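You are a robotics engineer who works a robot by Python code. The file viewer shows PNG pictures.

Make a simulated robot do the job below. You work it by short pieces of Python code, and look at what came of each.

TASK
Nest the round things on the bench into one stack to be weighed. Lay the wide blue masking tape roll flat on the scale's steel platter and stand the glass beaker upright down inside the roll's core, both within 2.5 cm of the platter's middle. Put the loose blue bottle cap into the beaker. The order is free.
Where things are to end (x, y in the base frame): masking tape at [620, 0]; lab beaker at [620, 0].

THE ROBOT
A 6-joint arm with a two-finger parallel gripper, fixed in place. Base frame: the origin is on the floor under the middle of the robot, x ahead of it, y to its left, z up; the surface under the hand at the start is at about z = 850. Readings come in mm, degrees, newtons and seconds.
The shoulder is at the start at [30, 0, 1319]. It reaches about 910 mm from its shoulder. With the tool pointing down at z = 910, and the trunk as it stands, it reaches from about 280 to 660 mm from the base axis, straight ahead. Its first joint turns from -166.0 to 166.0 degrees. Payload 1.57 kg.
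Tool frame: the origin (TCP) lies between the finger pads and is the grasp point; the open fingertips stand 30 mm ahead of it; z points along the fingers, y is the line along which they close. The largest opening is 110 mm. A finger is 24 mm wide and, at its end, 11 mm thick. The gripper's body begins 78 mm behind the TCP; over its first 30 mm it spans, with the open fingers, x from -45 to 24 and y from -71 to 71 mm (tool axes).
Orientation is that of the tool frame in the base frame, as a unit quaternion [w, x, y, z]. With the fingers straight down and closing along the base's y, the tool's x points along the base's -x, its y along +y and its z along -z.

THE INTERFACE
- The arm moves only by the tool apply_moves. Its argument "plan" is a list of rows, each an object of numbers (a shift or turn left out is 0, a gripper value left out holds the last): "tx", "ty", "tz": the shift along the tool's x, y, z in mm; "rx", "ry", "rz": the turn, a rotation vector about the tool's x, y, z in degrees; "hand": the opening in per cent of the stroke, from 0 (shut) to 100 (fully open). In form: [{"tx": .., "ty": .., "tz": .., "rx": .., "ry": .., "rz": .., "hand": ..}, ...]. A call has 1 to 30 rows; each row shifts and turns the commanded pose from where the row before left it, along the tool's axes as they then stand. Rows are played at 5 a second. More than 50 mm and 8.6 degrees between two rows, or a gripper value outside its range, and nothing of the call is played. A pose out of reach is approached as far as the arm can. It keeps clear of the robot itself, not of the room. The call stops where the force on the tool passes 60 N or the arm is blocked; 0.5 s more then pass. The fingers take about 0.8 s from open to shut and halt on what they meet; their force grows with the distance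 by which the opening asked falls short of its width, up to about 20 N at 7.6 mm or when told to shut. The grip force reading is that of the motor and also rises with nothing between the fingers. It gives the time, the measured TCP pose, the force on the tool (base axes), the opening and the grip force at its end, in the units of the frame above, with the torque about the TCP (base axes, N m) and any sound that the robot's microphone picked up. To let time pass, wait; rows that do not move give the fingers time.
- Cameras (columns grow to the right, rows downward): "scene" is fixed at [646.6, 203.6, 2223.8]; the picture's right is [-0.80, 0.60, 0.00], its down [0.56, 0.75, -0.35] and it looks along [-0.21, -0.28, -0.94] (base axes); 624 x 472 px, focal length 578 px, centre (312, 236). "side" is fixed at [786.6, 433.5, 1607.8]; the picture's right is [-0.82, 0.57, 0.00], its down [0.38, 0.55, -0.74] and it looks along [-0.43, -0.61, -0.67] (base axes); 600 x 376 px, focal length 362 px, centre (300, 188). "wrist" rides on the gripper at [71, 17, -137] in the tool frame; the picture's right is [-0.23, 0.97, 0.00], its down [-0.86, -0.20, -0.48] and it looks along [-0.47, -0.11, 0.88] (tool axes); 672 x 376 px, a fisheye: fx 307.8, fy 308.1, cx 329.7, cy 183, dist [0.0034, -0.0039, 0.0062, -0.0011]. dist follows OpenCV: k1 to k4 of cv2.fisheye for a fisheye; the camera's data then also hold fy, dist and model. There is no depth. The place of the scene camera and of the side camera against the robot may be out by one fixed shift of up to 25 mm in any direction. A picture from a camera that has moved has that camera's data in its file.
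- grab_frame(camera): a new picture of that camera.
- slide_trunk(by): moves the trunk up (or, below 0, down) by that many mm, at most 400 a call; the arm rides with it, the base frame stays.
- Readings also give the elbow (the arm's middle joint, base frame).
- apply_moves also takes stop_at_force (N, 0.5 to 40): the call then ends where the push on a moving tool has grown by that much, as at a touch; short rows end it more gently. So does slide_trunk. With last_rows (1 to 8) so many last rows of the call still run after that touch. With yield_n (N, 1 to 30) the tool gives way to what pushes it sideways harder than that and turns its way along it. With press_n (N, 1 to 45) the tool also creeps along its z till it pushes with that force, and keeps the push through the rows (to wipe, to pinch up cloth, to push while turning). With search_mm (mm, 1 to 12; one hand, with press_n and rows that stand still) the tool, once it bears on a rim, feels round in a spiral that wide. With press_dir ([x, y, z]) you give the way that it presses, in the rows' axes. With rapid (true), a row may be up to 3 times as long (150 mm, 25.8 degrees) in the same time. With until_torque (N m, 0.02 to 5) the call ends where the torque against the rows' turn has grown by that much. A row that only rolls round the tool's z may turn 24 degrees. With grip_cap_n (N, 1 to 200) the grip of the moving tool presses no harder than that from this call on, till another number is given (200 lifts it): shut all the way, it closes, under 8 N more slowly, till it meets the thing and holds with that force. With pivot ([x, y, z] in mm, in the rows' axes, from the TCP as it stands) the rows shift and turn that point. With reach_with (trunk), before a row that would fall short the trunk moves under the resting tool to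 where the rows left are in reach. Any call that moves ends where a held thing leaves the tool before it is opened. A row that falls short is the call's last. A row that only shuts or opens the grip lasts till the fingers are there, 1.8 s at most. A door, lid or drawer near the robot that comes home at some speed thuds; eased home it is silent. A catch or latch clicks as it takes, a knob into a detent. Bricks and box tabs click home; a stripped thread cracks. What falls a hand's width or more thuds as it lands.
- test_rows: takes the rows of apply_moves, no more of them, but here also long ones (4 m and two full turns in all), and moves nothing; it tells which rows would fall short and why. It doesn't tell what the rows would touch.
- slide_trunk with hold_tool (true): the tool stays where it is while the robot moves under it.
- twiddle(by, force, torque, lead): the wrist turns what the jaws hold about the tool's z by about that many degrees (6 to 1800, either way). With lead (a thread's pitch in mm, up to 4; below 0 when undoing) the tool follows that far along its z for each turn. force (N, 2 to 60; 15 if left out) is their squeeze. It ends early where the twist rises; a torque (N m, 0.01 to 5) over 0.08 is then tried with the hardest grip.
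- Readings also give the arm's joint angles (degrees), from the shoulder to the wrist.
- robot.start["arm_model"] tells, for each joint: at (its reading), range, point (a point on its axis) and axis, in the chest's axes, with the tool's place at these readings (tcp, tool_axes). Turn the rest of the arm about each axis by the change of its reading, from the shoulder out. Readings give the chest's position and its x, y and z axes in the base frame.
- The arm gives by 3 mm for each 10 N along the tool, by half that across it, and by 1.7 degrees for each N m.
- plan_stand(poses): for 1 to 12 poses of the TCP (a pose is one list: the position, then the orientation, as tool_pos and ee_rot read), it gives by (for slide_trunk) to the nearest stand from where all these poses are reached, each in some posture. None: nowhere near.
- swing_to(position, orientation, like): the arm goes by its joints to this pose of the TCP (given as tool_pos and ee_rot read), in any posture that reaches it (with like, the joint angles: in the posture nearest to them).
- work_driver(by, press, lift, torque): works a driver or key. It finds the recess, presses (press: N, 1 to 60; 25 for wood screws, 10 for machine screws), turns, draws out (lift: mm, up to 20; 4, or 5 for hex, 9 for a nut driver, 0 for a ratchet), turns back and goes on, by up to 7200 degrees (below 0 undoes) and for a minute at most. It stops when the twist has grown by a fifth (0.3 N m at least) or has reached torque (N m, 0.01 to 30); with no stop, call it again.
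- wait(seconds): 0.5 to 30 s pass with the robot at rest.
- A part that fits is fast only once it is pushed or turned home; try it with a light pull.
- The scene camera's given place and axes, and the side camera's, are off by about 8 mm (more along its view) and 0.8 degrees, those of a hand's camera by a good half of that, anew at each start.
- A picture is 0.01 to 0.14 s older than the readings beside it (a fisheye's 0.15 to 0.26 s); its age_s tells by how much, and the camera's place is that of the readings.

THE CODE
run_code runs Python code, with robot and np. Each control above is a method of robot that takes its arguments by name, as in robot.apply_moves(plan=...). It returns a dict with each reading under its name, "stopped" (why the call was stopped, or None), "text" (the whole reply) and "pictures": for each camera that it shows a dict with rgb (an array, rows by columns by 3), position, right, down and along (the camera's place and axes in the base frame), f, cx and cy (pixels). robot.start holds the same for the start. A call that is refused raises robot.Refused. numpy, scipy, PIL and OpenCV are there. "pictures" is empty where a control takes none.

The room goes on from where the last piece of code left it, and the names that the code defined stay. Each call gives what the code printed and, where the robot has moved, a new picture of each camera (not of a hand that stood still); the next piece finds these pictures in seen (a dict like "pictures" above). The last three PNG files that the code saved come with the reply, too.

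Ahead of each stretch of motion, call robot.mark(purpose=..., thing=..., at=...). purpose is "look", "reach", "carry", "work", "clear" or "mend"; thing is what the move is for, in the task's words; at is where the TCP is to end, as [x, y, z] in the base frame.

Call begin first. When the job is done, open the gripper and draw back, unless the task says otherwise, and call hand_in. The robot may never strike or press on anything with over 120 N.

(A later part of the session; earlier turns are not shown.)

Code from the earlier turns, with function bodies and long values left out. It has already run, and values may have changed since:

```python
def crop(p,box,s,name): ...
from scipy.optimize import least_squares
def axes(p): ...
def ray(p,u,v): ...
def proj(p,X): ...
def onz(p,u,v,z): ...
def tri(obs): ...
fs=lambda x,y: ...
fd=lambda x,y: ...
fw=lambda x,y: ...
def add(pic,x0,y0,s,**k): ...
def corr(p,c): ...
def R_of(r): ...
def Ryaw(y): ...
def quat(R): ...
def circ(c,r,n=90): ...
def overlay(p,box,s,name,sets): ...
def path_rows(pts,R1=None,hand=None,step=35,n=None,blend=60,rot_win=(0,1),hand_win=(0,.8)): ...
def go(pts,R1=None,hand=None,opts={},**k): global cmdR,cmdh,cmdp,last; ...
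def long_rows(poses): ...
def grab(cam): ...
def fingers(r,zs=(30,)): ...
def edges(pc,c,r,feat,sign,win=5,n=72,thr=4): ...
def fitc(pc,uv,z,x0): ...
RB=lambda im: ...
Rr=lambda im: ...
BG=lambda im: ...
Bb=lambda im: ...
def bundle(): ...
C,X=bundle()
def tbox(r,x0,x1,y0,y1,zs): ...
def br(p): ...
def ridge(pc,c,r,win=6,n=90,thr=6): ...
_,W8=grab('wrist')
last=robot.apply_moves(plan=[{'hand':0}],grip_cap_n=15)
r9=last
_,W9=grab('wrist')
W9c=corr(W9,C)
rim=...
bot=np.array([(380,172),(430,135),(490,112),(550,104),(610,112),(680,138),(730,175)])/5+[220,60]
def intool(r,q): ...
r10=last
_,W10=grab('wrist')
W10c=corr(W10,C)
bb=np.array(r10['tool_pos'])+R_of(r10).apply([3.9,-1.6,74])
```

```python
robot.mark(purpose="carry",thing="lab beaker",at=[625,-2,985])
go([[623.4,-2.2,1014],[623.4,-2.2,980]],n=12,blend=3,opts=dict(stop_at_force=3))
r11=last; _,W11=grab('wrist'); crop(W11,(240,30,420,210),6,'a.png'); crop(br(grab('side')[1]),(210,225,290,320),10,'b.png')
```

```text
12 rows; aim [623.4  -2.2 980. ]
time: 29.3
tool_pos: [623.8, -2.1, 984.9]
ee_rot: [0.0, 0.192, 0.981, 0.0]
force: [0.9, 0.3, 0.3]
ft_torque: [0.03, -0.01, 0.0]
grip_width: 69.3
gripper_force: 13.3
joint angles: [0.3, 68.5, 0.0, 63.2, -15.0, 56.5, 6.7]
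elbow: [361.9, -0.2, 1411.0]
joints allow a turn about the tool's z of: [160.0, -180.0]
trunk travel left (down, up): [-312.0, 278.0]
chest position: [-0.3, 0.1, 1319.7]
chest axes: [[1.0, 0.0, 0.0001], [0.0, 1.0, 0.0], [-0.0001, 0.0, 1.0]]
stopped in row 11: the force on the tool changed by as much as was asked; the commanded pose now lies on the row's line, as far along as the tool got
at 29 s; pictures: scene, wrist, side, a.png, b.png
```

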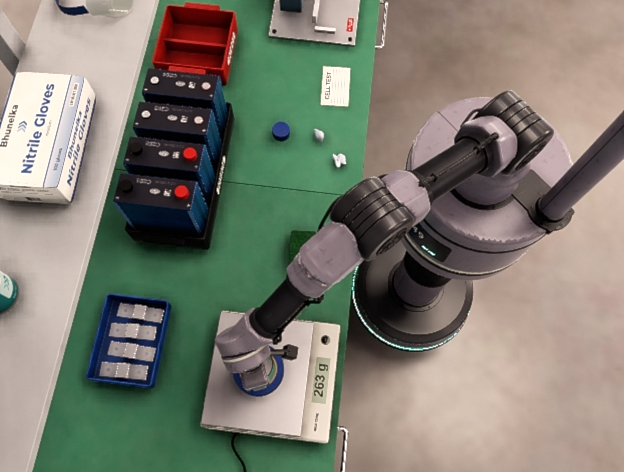

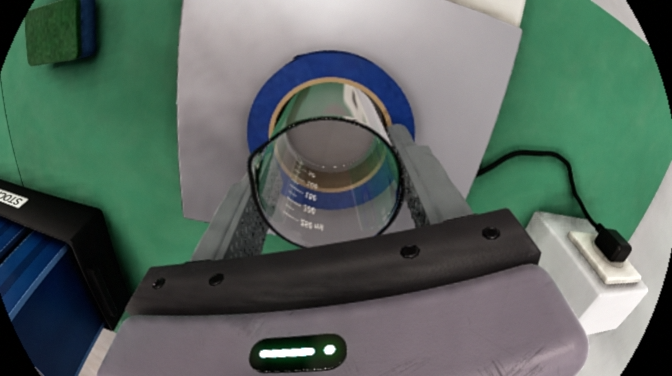

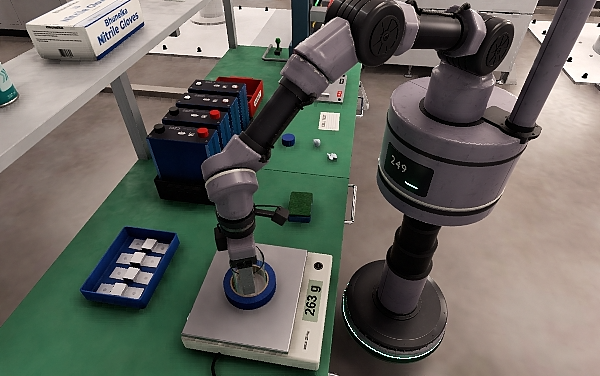

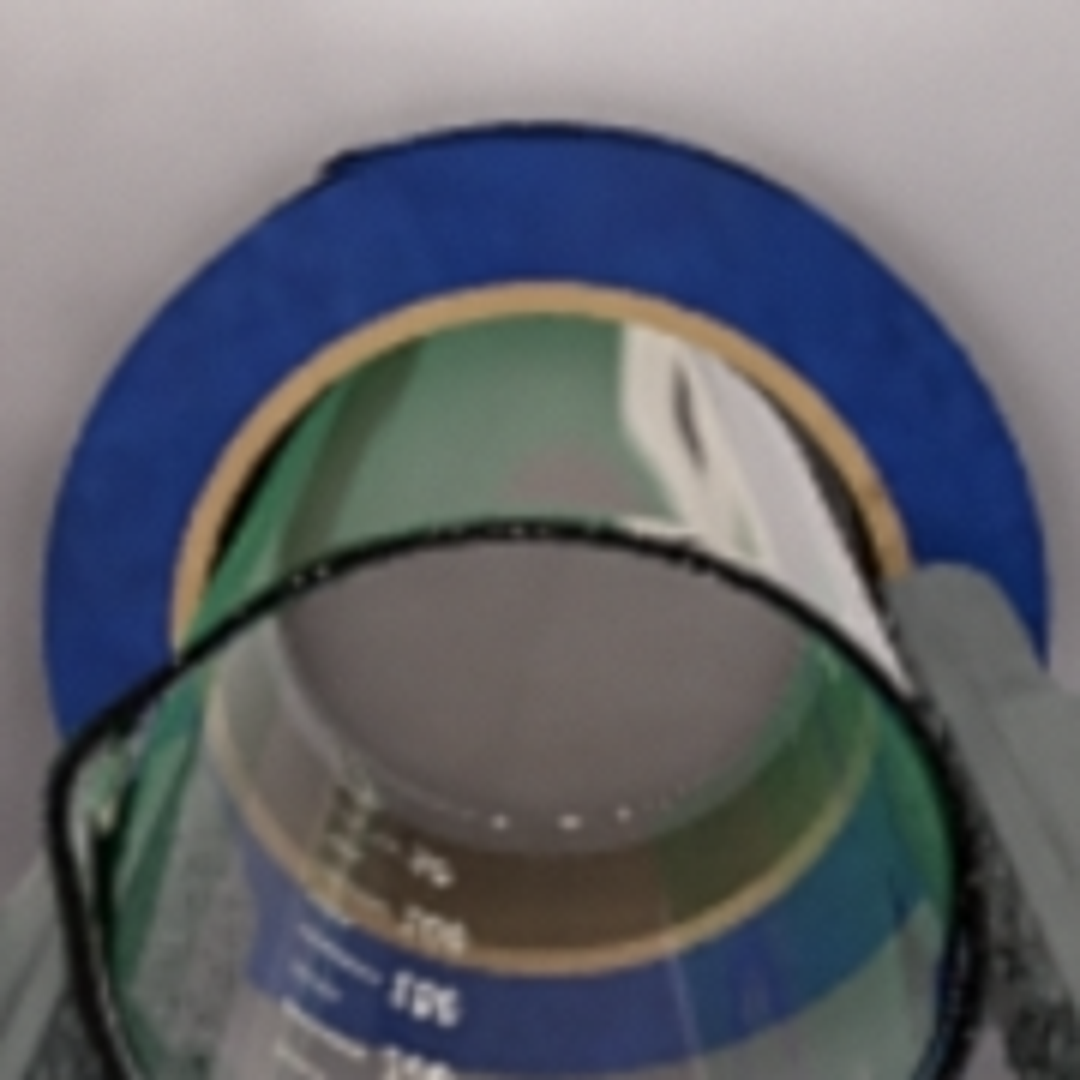

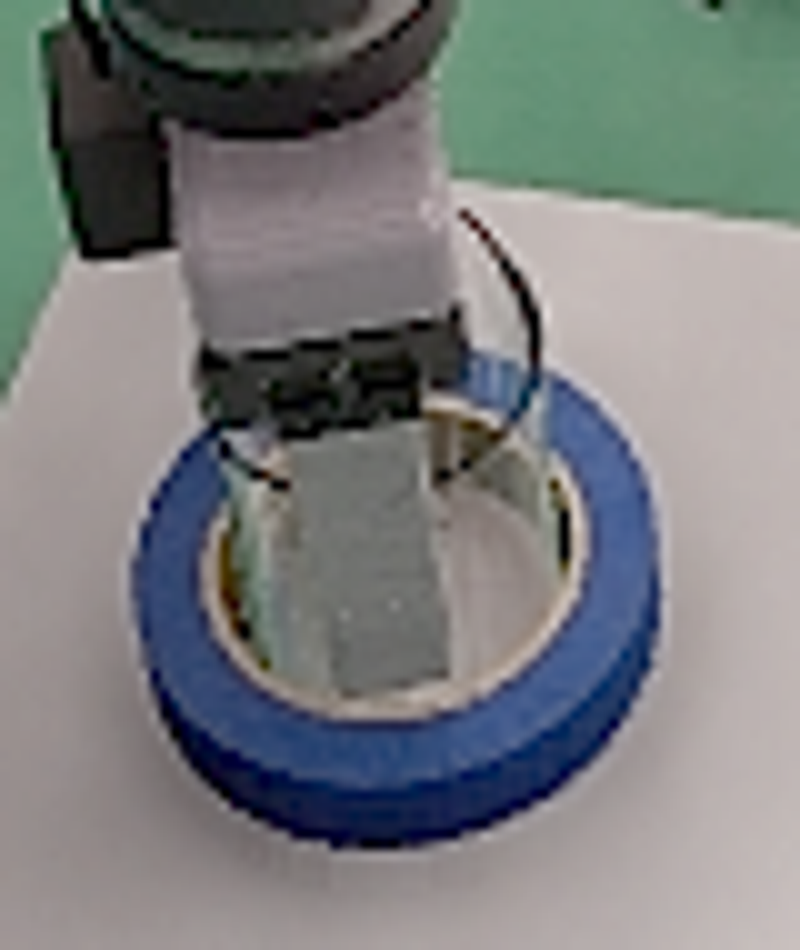

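```python
cmdR=Ryaw(-22); cmdp=np.array([623.4,-2.2,984.9])
robot.mark(purpose="clear",thing="lab beaker",at=[623,-2,1055])
last=robot.apply_moves(plan=[{'hand':86}]); cmdh=86; print(last['grip_width'])
assert last['grip_width']>85
go([[623.4,-2.2,1055]],step=30)
r12=last; _,W12=grab('wrist'); _,S12=grab('scene')
cnow=onz(corr(S12,C),281,129.3,872); print(cnow,S12['rgb'][129,281])
assert S12['rgb'][129,281,2]>S12['rgb'][129,281,1]
robot.mark(purpose="reach",thing="bottle cap",at=[198,-481,893])
go([[500,-125,1062],[200,-478,1005],[198,-481,950]],hand=68,step=43,blend=90)
r13=last; _,W13=grab('wrist'); W13c=corr(W13,C)
overlay(W13c,(220,50,440,230),5,'a.png',[circ([198,-481,872],23),fingers(r13)])
crop(W12,(200,20,460,230),4,'b.png')
```

```text
94.6
4 rows; aim [ 623.4   -2.2 1055. ]
time: 31.4
tool_pos: [624.2, -2.3, 1054.3]
ee_rot: [0.0, 0.192, 0.981, 0.001]
force: [-0.9, 0.8, 0.3]
ft_torque: [0.0, -0.01, 0.0]
grip_width: 94.6
gripper_force: 0.0
joint angles: [0.2, 60.6, 0.0, 65.7, -16.9, 62.8, 4.9]
elbow: [346.4, -2.8, 1453.2]
joints allow a turn about the tool's z of: [160.0, -170.0]
trunk travel left (down, up): [-312.0, 278.0]
chest position: [-0.0, 0.1, 1319.7]
chest axes: [[1.0, 0.0, 0.0], [0.0, 1.0, 0.0], [0.0, 0.0, 1.0]]
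[ 199.6 -480.4  872. ] [ 46  62 128]
24 rows; aim [ 198. -481.  950.]
time: 36.4
tool_pos: [198.3, -481.9, 948.7]
ee_rot: [0.0, 0.188, 0.982, -0.001]
force: [0.3, -0.2, -0.5]
ft_torque: [-0.02, 0.01, 0.01]
grip_width: 76.1
gripper_force: 0.1
joint angles: [70.7, 61.9, 0.0, 88.2, -8.7, 34.6, -57.8]
elbow: [136.5, -306.8, 1446.8]
joints allow a turn about the tool's z of: [230.0, -110.0]
trunk travel left (down, up): [-312.0, 278.0]
chest position: [-0.0, 0.1, 1319.7]
chest axes: [[1.0, 0.0, 0.0], [0.0, 1.0, 0.0], [0.0, 0.0, 1.0]]
at 36 s; pictures: scene, wrist, side, a.png, b.png
```

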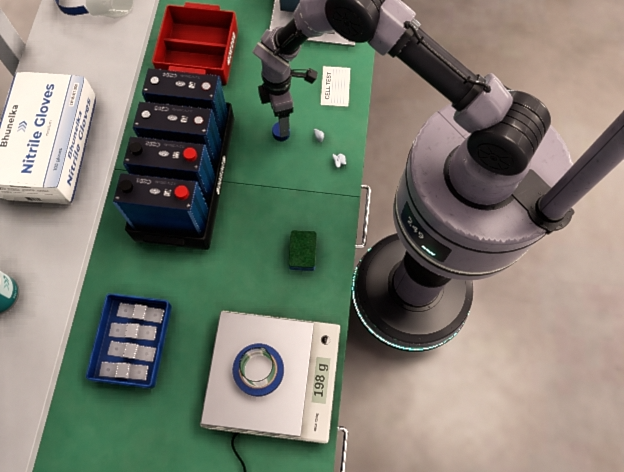

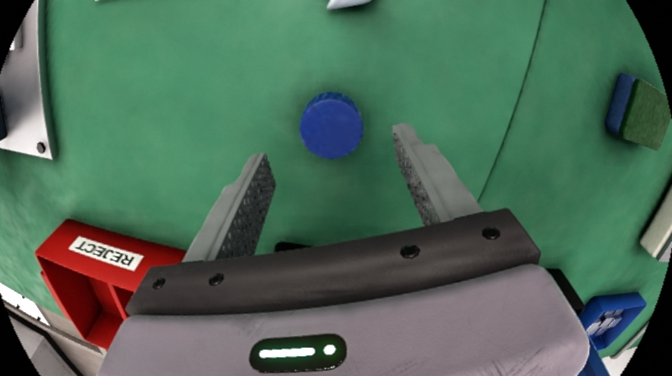

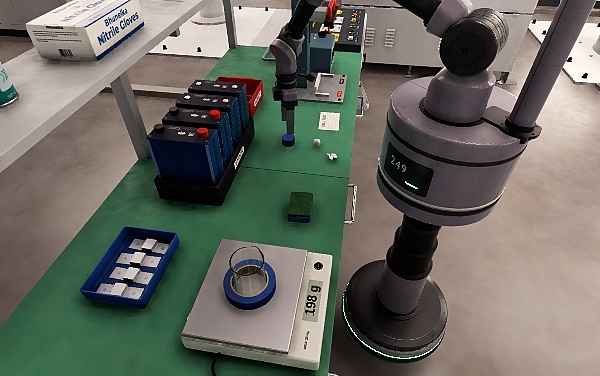

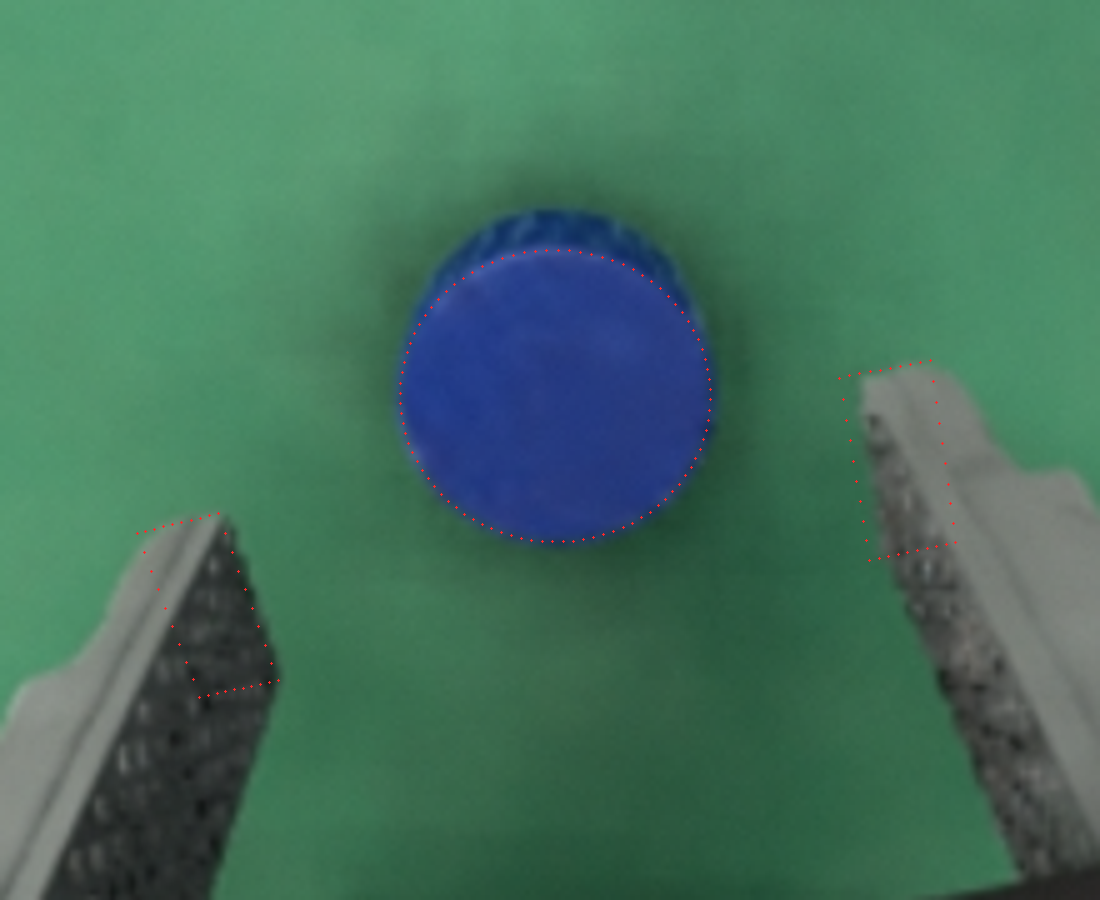

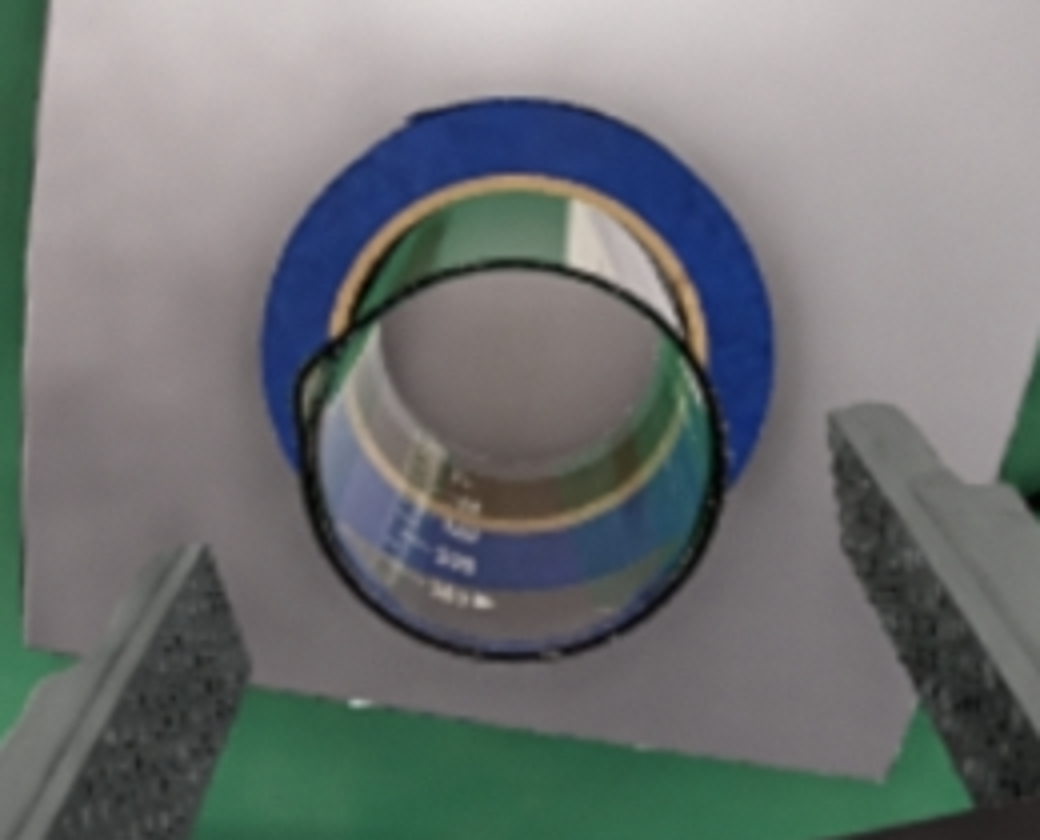

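```python
W12c=corr(W12,C); e12=ridge(W12c,[620,-2,1002],35)
for z in (998,1001,1004): 
    x,ok=fitc(W12c,e12,z,[620,-2,35]);print(z,x,ok.sum())
robot.mark(purpose="reach",thing="bottle cap",at=[198,-481,892])
go([[197.5,-481,893]],hand=60,step=24)
last=robot.apply_moves(plan=[{'hand':0}],grip_cap_n=12); cmdh=0; print(last['text'])
r14=last; _,W14=grab('wrist'); W14c=corr(W14,C)
overlay(W14c,(220,50,440,230),5,'a.png',[circ([198,-481,872],23),fingers(r14)])
crop(br(grab('side')[1]),(260,100,320,160),14,'b.png')
```

```text
998 [621.6  -2.7  35.7] 81
1001 [620.7  -2.   35.1] 82
1004 [619.8  -1.2  34.6] 82
4 rows; aim [ 197.5 -481.   893. ]
time: 37.6
tool_pos: [198.6, -480.2, 891.7]
ee_rot: [0.0, 0.188, 0.982, 0.002]
force: [-0.3, 0.0, 0.1]
ft_torque: [-0.04, 0.01, -0.06]
grip_width: 66.8
gripper_force: 0.0
joint angles: [70.8, 70.2, 0.0, 83.1, -7.8, 31.1, -57.0]
elbow: [140.4, -318.7, 1401.9]
joints allow a turn about the tool's z of: [230.0, -110.0]
trunk travel left (down, up): [-312.0, 278.0]
chest position: [-0.1, 0.1, 1319.7]
chest axes: [[1.0, 0.0, 0.0], [0.0, 1.0, 0.0], [0.0, 0.0, 1.0]]
time: 38.7
tool_pos: [196.7, -480.5, 891.7]
ee_rot: [0.0, 0.188, 0.982, 0.002]
force: [0.2, -0.2, 0.2]
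mean force: [-0.14, -0.23, 0.06]
ft_torque: [0.04, 0.0, -0.01]
grip_width: 46.7
gripper_force: 7.5
joint angles: [70.8, 70.1, 0.0, 83.2, -7.8, 31.1, -57.0]
elbow: [137.4, -314.7, 1402.7]
joints allow a turn about the tool's z of: [230.0, -110.0]
trunk travel left (down, up): [-312.0, 278.0]
chest position: [-0.1, 0.1, 1319.7]
chest axes: [[1.0, 0.0, 0.0], [0.0, 1.0, 0.0], [0.0, 0.0, 1.0]]
at 39 s; pictures: scene, wrist, side, a.png, b.png
```

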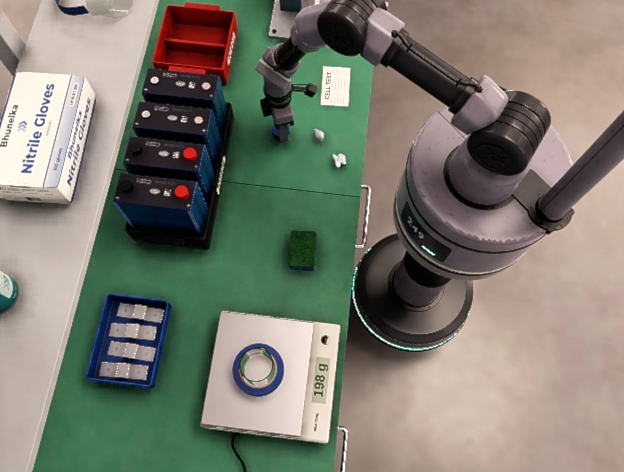

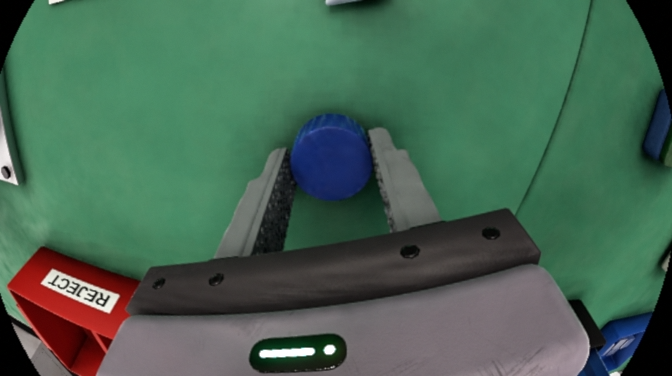

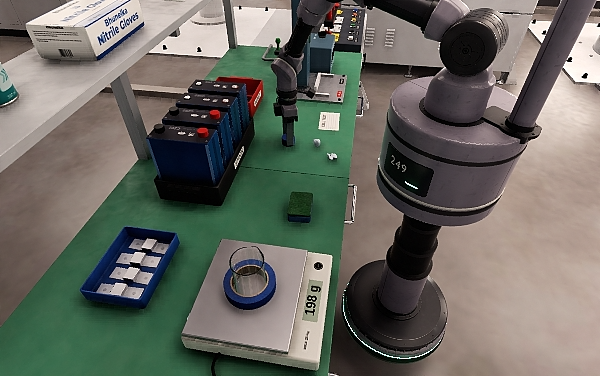

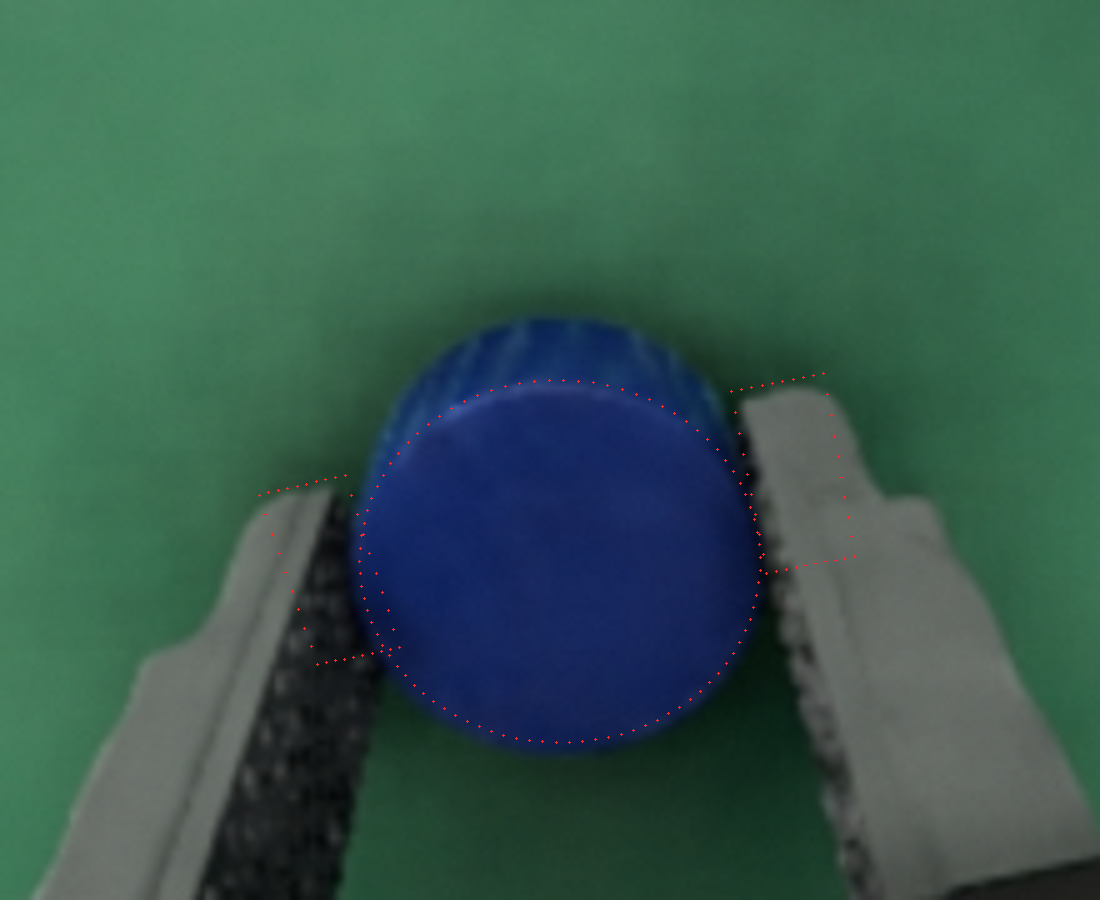

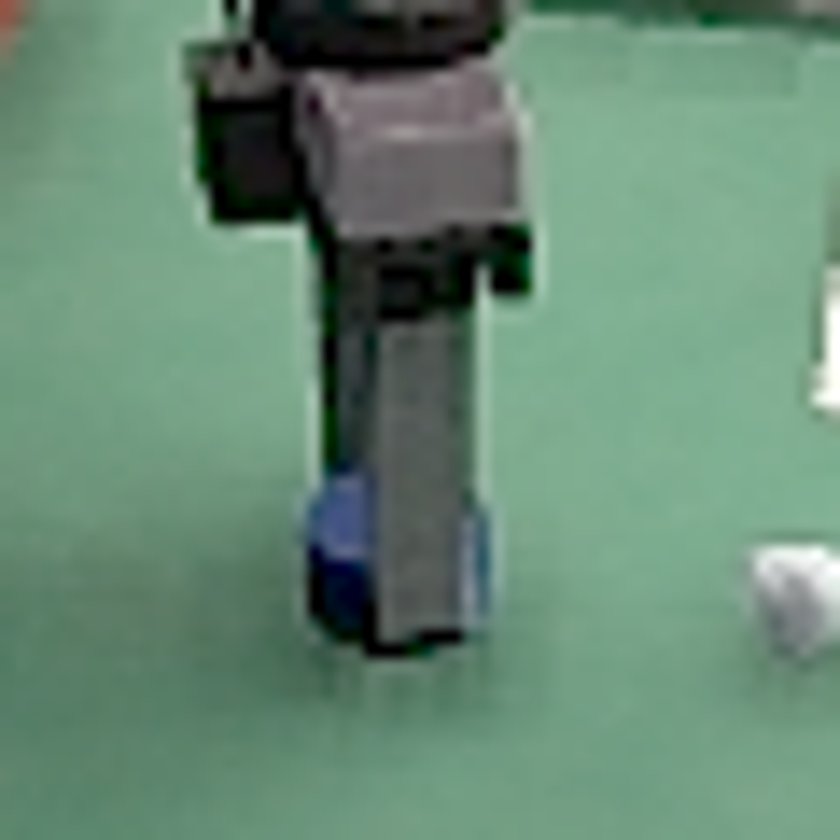

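```python
robot.mark(purpose="carry",thing="bottle cap",at=[619,-1,1037])
go([[200,-475,1000],[480,-150,1090],[618,-1.5,1090],[618,-1.5,1060]],step=42,blend=80)
r15=last; _,W15=grab('wrist'); W15c=corr(W15,C)
e15=ridge(W15c,[620.7,-2,1001],35)
for z in (998,1001,1004): 
    x,ok=fitc(W15c,e15,z,[620,-2,35]);print(z,x,ok.sum())
zc=r15['tool_pos'][2]-19
e=edges(W15c,[621,-2,zc],23.5,BG,-1);print('cap',fitc(W15c,e,zc,[621,-2,23])[0])
overlay(W15c,(220,50,440,230),5,'a.png',[circ([620.7,-2,1001],35)])
crop(br(grab('side')[1]),(205,205,290,315),9,'b.png')
```

```text
27 rows; aim [ 618.    -1.5 1060. ]
time: 44.5
tool_pos: [618.1, -1.4, 1059.8]
ee_rot: [0.0, 0.188, 0.982, 0.002]
force: [0.0, 1.0, -0.7]
ft_torque: [0.0, 0.02, 0.02]
grip_width: 46.3
gripper_force: 11.1
joint angles: [0.2, 59.0, 0.0, 68.0, -16.6, 62.0, 4.8]
elbow: [342.3, -2.1, 1465.4]
joints allow a turn about the tool's z of: [160.0, -170.0]
trunk travel left (down, up): [-312.0, 278.0]
chest position: [-0.2, 0.1, 1319.7]
chest axes: [[1.0, 0.0, 0.0001], [0.0, 1.0, 0.0], [-0.0001, 0.0, 1.0]]
998 [619.8  -1.8  35.2] 39
1001 [618.8  -1.1  34.6] 39
1004 [617.9  -0.4  34.1] 40
cap [618.   -1.3  23.1]
at 45 s; pictures: scene, wrist, side, a.png, b.png
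```

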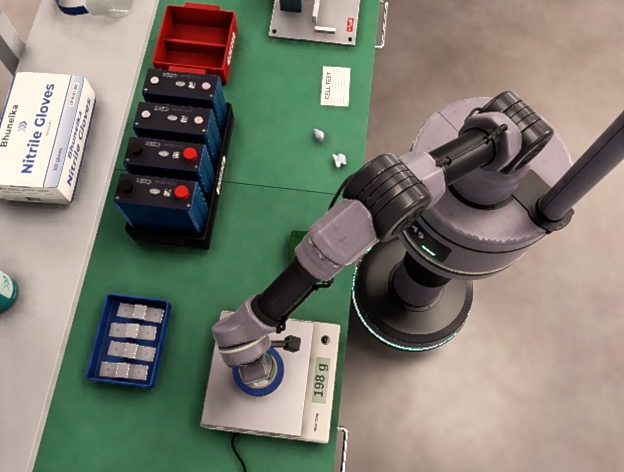

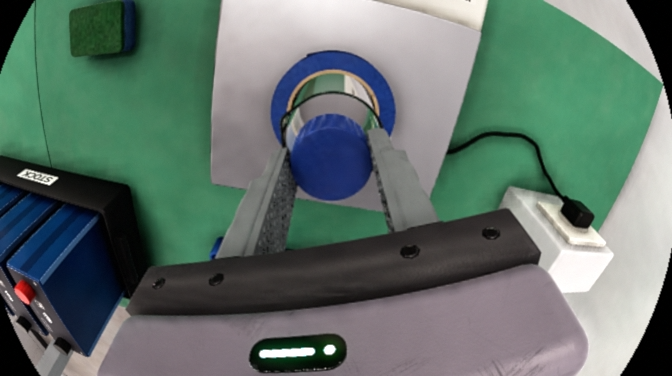

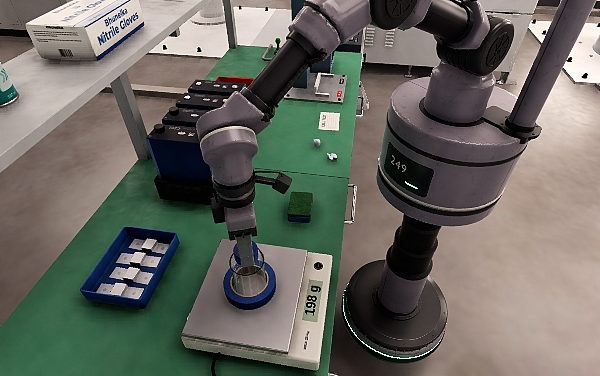

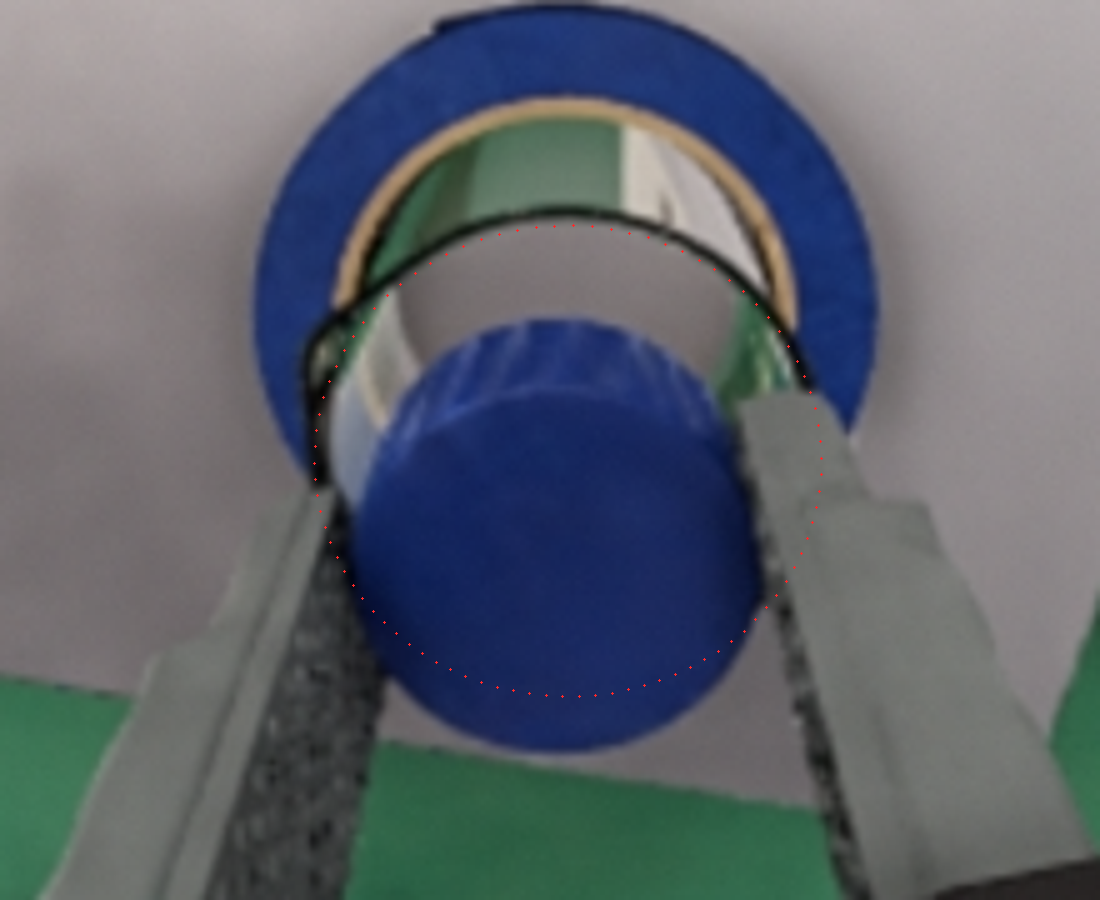

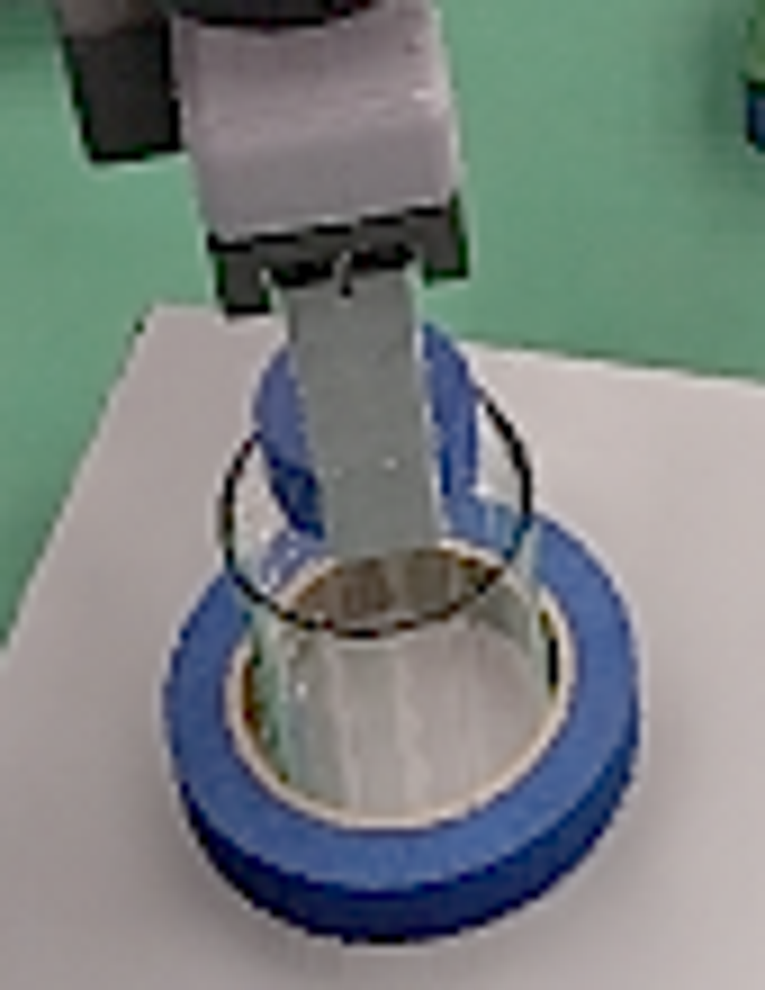

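```python
robot.mark(purpose="carry",thing="bottle cap",at=[619,-2,1036])
go([[619,-1.5,1036]],n=6,opts=dict(stop_at_force=3))
crop(grab('wrist')[1],(220,40,440,230),4,'a.png')
if not last['stopped']:
    robot.mark(purpose="clear",thing="bottle cap",at=[560,-70,1130])
    last=robot.apply_moves(plan=[{'hand':52}]); cmdh=52; print(last['text'])
```

```text
6 rows; aim [ 619.    -1.5 1036. ]
time: 46.1
tool_pos: [619.2, -1.7, 1036.8]
ee_rot: [-0.001, 0.189, 0.982, 0.001]
force: [-1.0, 0.6, 2.3]
ft_torque: [-0.03, 0.08, -0.05]
grip_width: 46.3
gripper_force: 11.8
joint angles: [0.3, 61.7, 0.0, 66.9, -16.1, 60.2, 5.4]
elbow: [350.6, -1.6, 1448.7]
joints allow a turn about the tool's z of: [160.0, -170.0]
trunk travel left (down, up): [-312.0, 278.0]
chest position: [-0.3, 0.2, 1319.7]
chest axes: [[1.0, 0.0, 0.0002], [0.0, 1.0, -0.0001], [-0.0002, 0.0001, 1.0]]
time: 46.8
tool_pos: [619.0, -1.9, 1036.8]
ee_rot: [0.0, 0.189, 0.982, 0.001]
force: [-0.8, 0.2, 2.7]
mean force: [-0.61, 0.27, 2.51]
ft_torque: [0.0, 0.03, -0.03]
grip_width: 57.5
gripper_force: 0.1
joint angles: [0.2, 61.7, 0.0, 67.0, -16.1, 60.0, 5.5]
elbow: [347.7, 1.3, 1450.4]
joints allow a turn about the tool's z of: [160.0, -170.0]
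trunk travel left (down, up): [-312.0, 278.0]
chest position: [-0.3, 0.1, 1319.7]
chest axes: [[1.0, 0.0, 0.0002], [0.0, 1.0, 0.0], [-0.0002, 0.0, 1.0]]
heard: thud
at 47 s; pictures: scene, wrist, side, a.png
```

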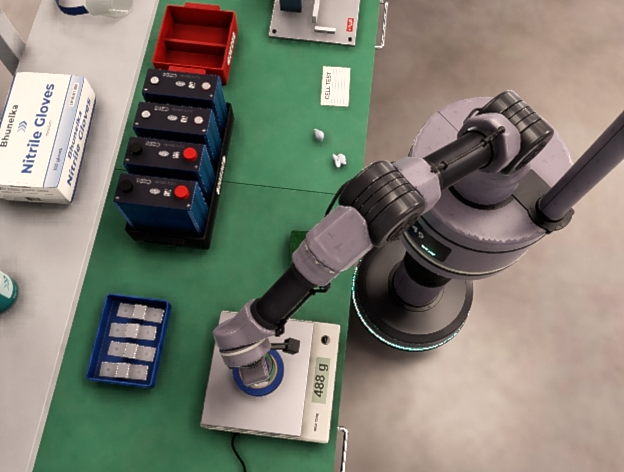

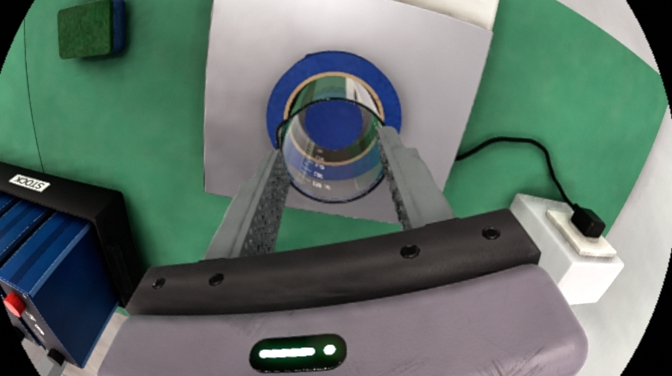

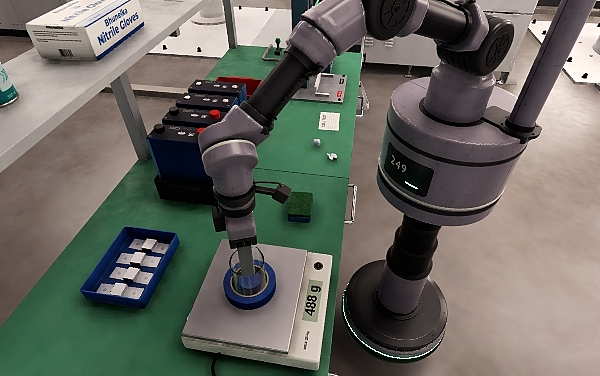

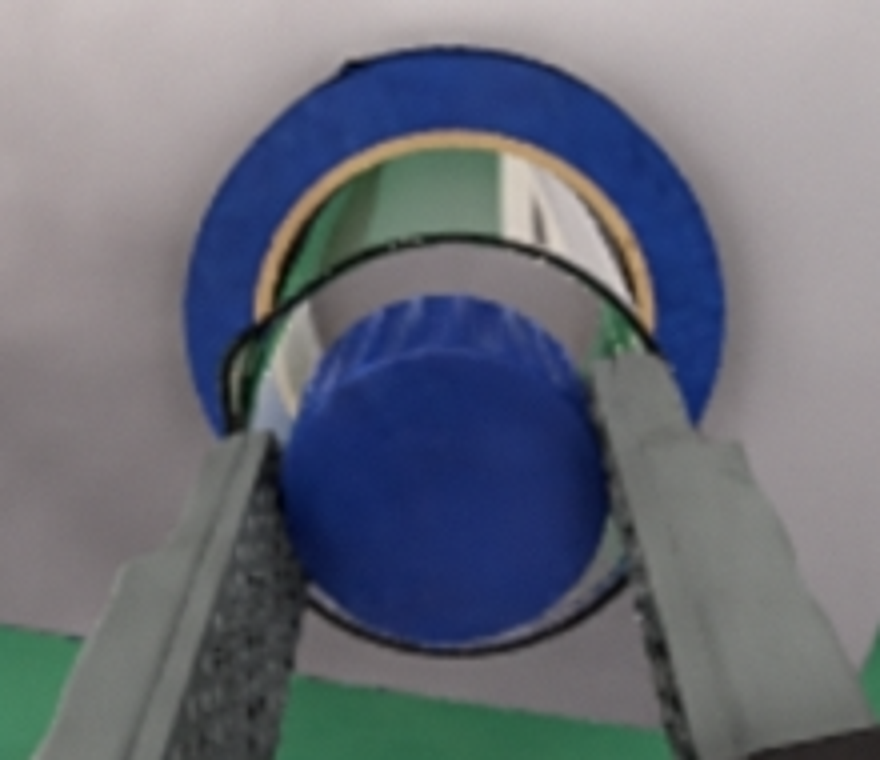

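```python
robot.mark(purpose="clear",thing="bottle cap",at=[545,-80,1170])
go([[619,-1.5,1110],[545,-80,1170]],hand=100,step=36,blend=40,hand_win=(.35,1))
_,Sf=grab('scene');_,Df=grab('side');_,Wf=grab('wrist')
crop(Sf,(185,295,355,460),6,'a.png');crop(br(Df),(170,215,345,376),6,'b.png')
Sfc=corr(Sf,C)
pc=np.mean([onz(Sfc,185+x/6,295+y/6,910) for x,y in [(220,101),(772,168),(693,846),(100,770)]],0)
e=edges(Sfc,[622,0,934],56,BG,-1);print('platter',pc,'tape',fitc(Sfc,e,934,[620,0,56])[0])
```

```text
8 rows; aim [ 545.  -80. 1170.]
time: 48.8
tool_pos: [545.7, -80.9, 1170.9]
ee_rot: [0.0, 0.188, 0.982, 0.001]
force: [0.5, -0.3, -0.5]
ft_torque: [-0.02, -0.03, 0.01]
grip_width: 110.2
gripper_force: 0.1
joint angles: [8.9, 38.2, 0.0, 86.8, -17.5, 64.5, -4.5]
elbow: [267.6, -34.7, 1566.0]
joints allow a turn about the tool's z of: [170.0, -160.0]
trunk travel left (down, up): [-312.0, 278.0]
chest position: [-0.2, 0.1, 1319.7]
chest axes: [[1.0, 0.0, 0.0001], [0.0, 1.0, 0.0], [-0.0001, 0.0, 1.0]]
platter [623.4   1.9 910. ] tape [623.2  -0.1  55.7]
at 49 s; pictures: scene, wrist, side, a.png, b.png
```

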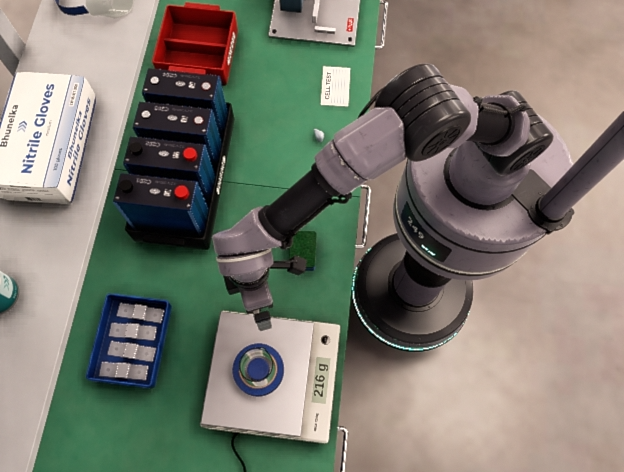

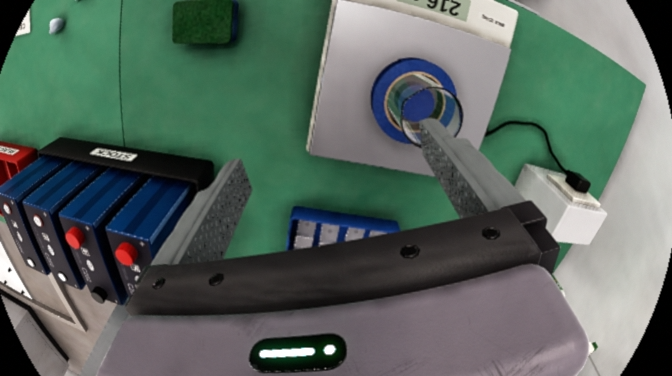

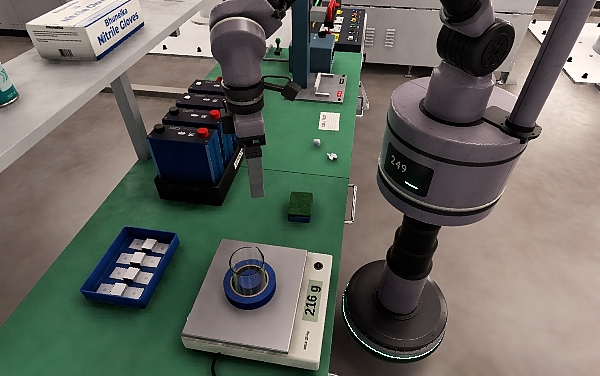

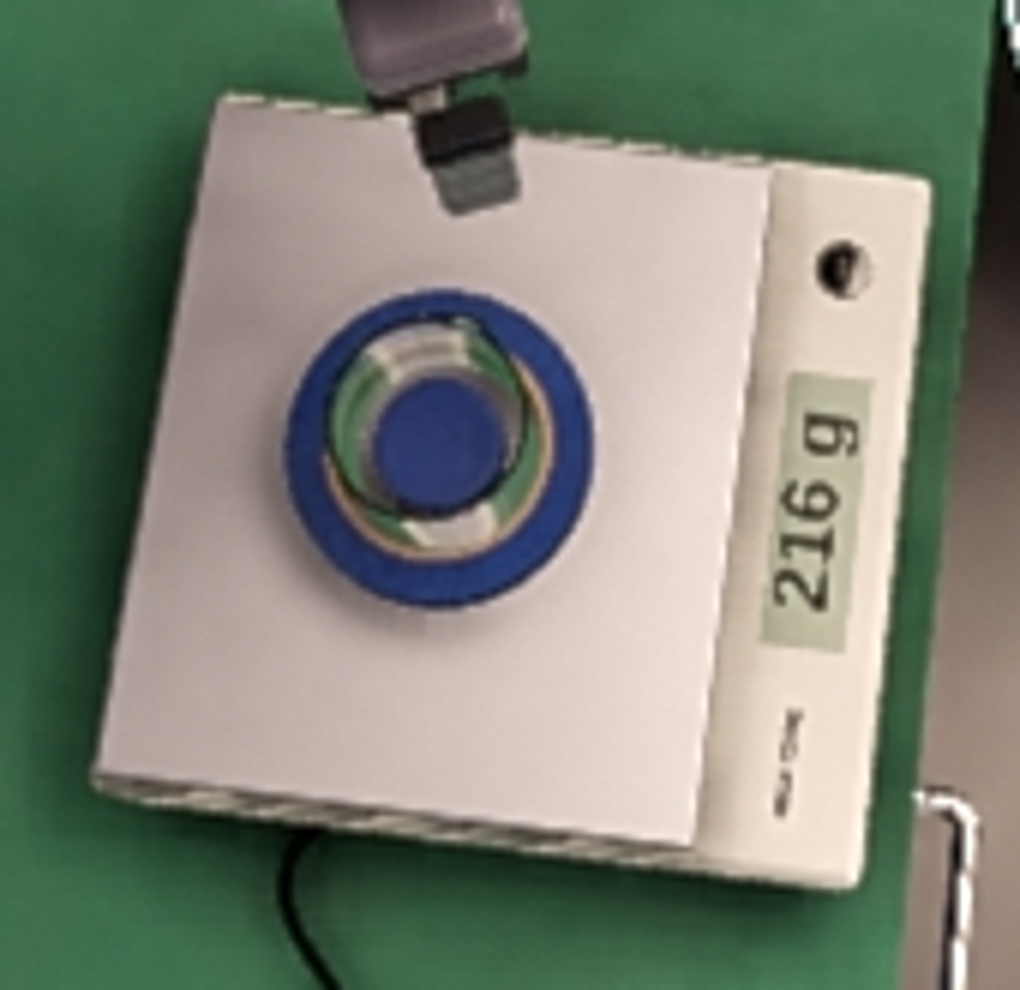

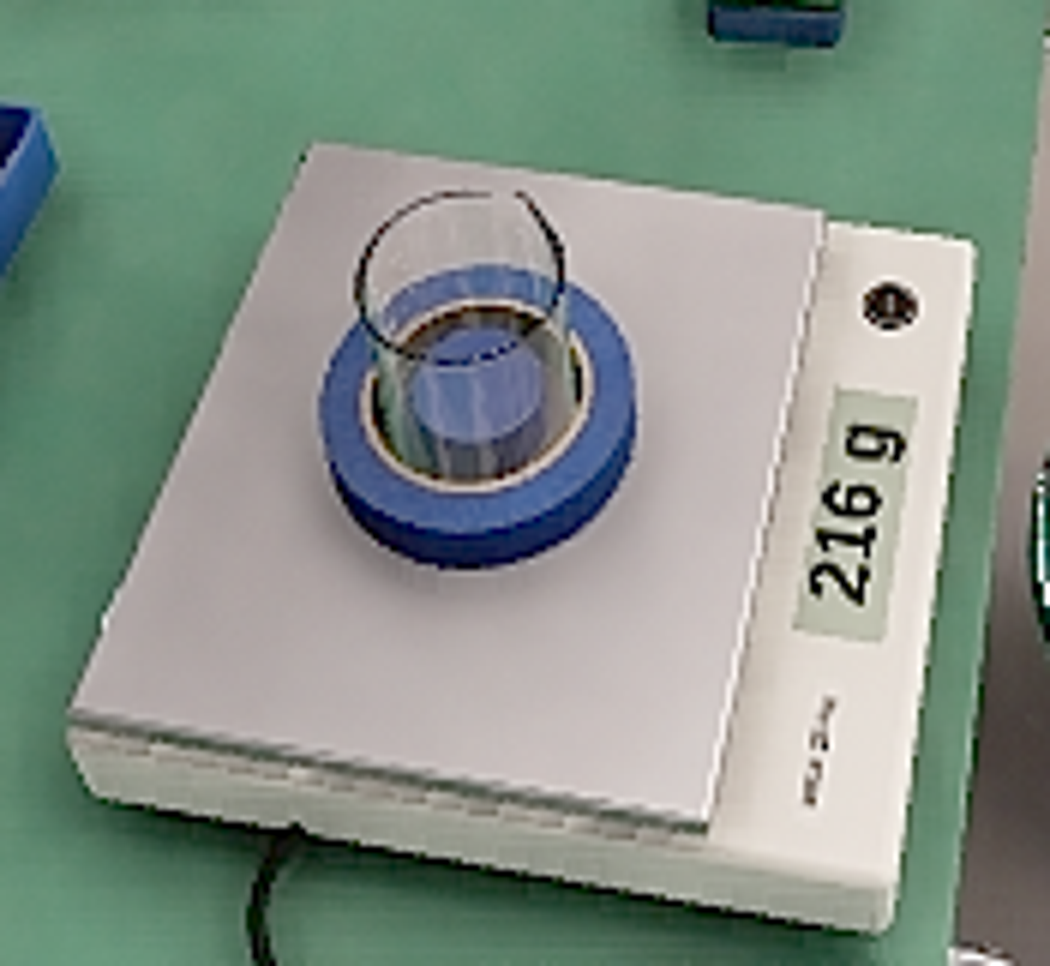

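Request:
hand_in()

```text
Handed in.
```

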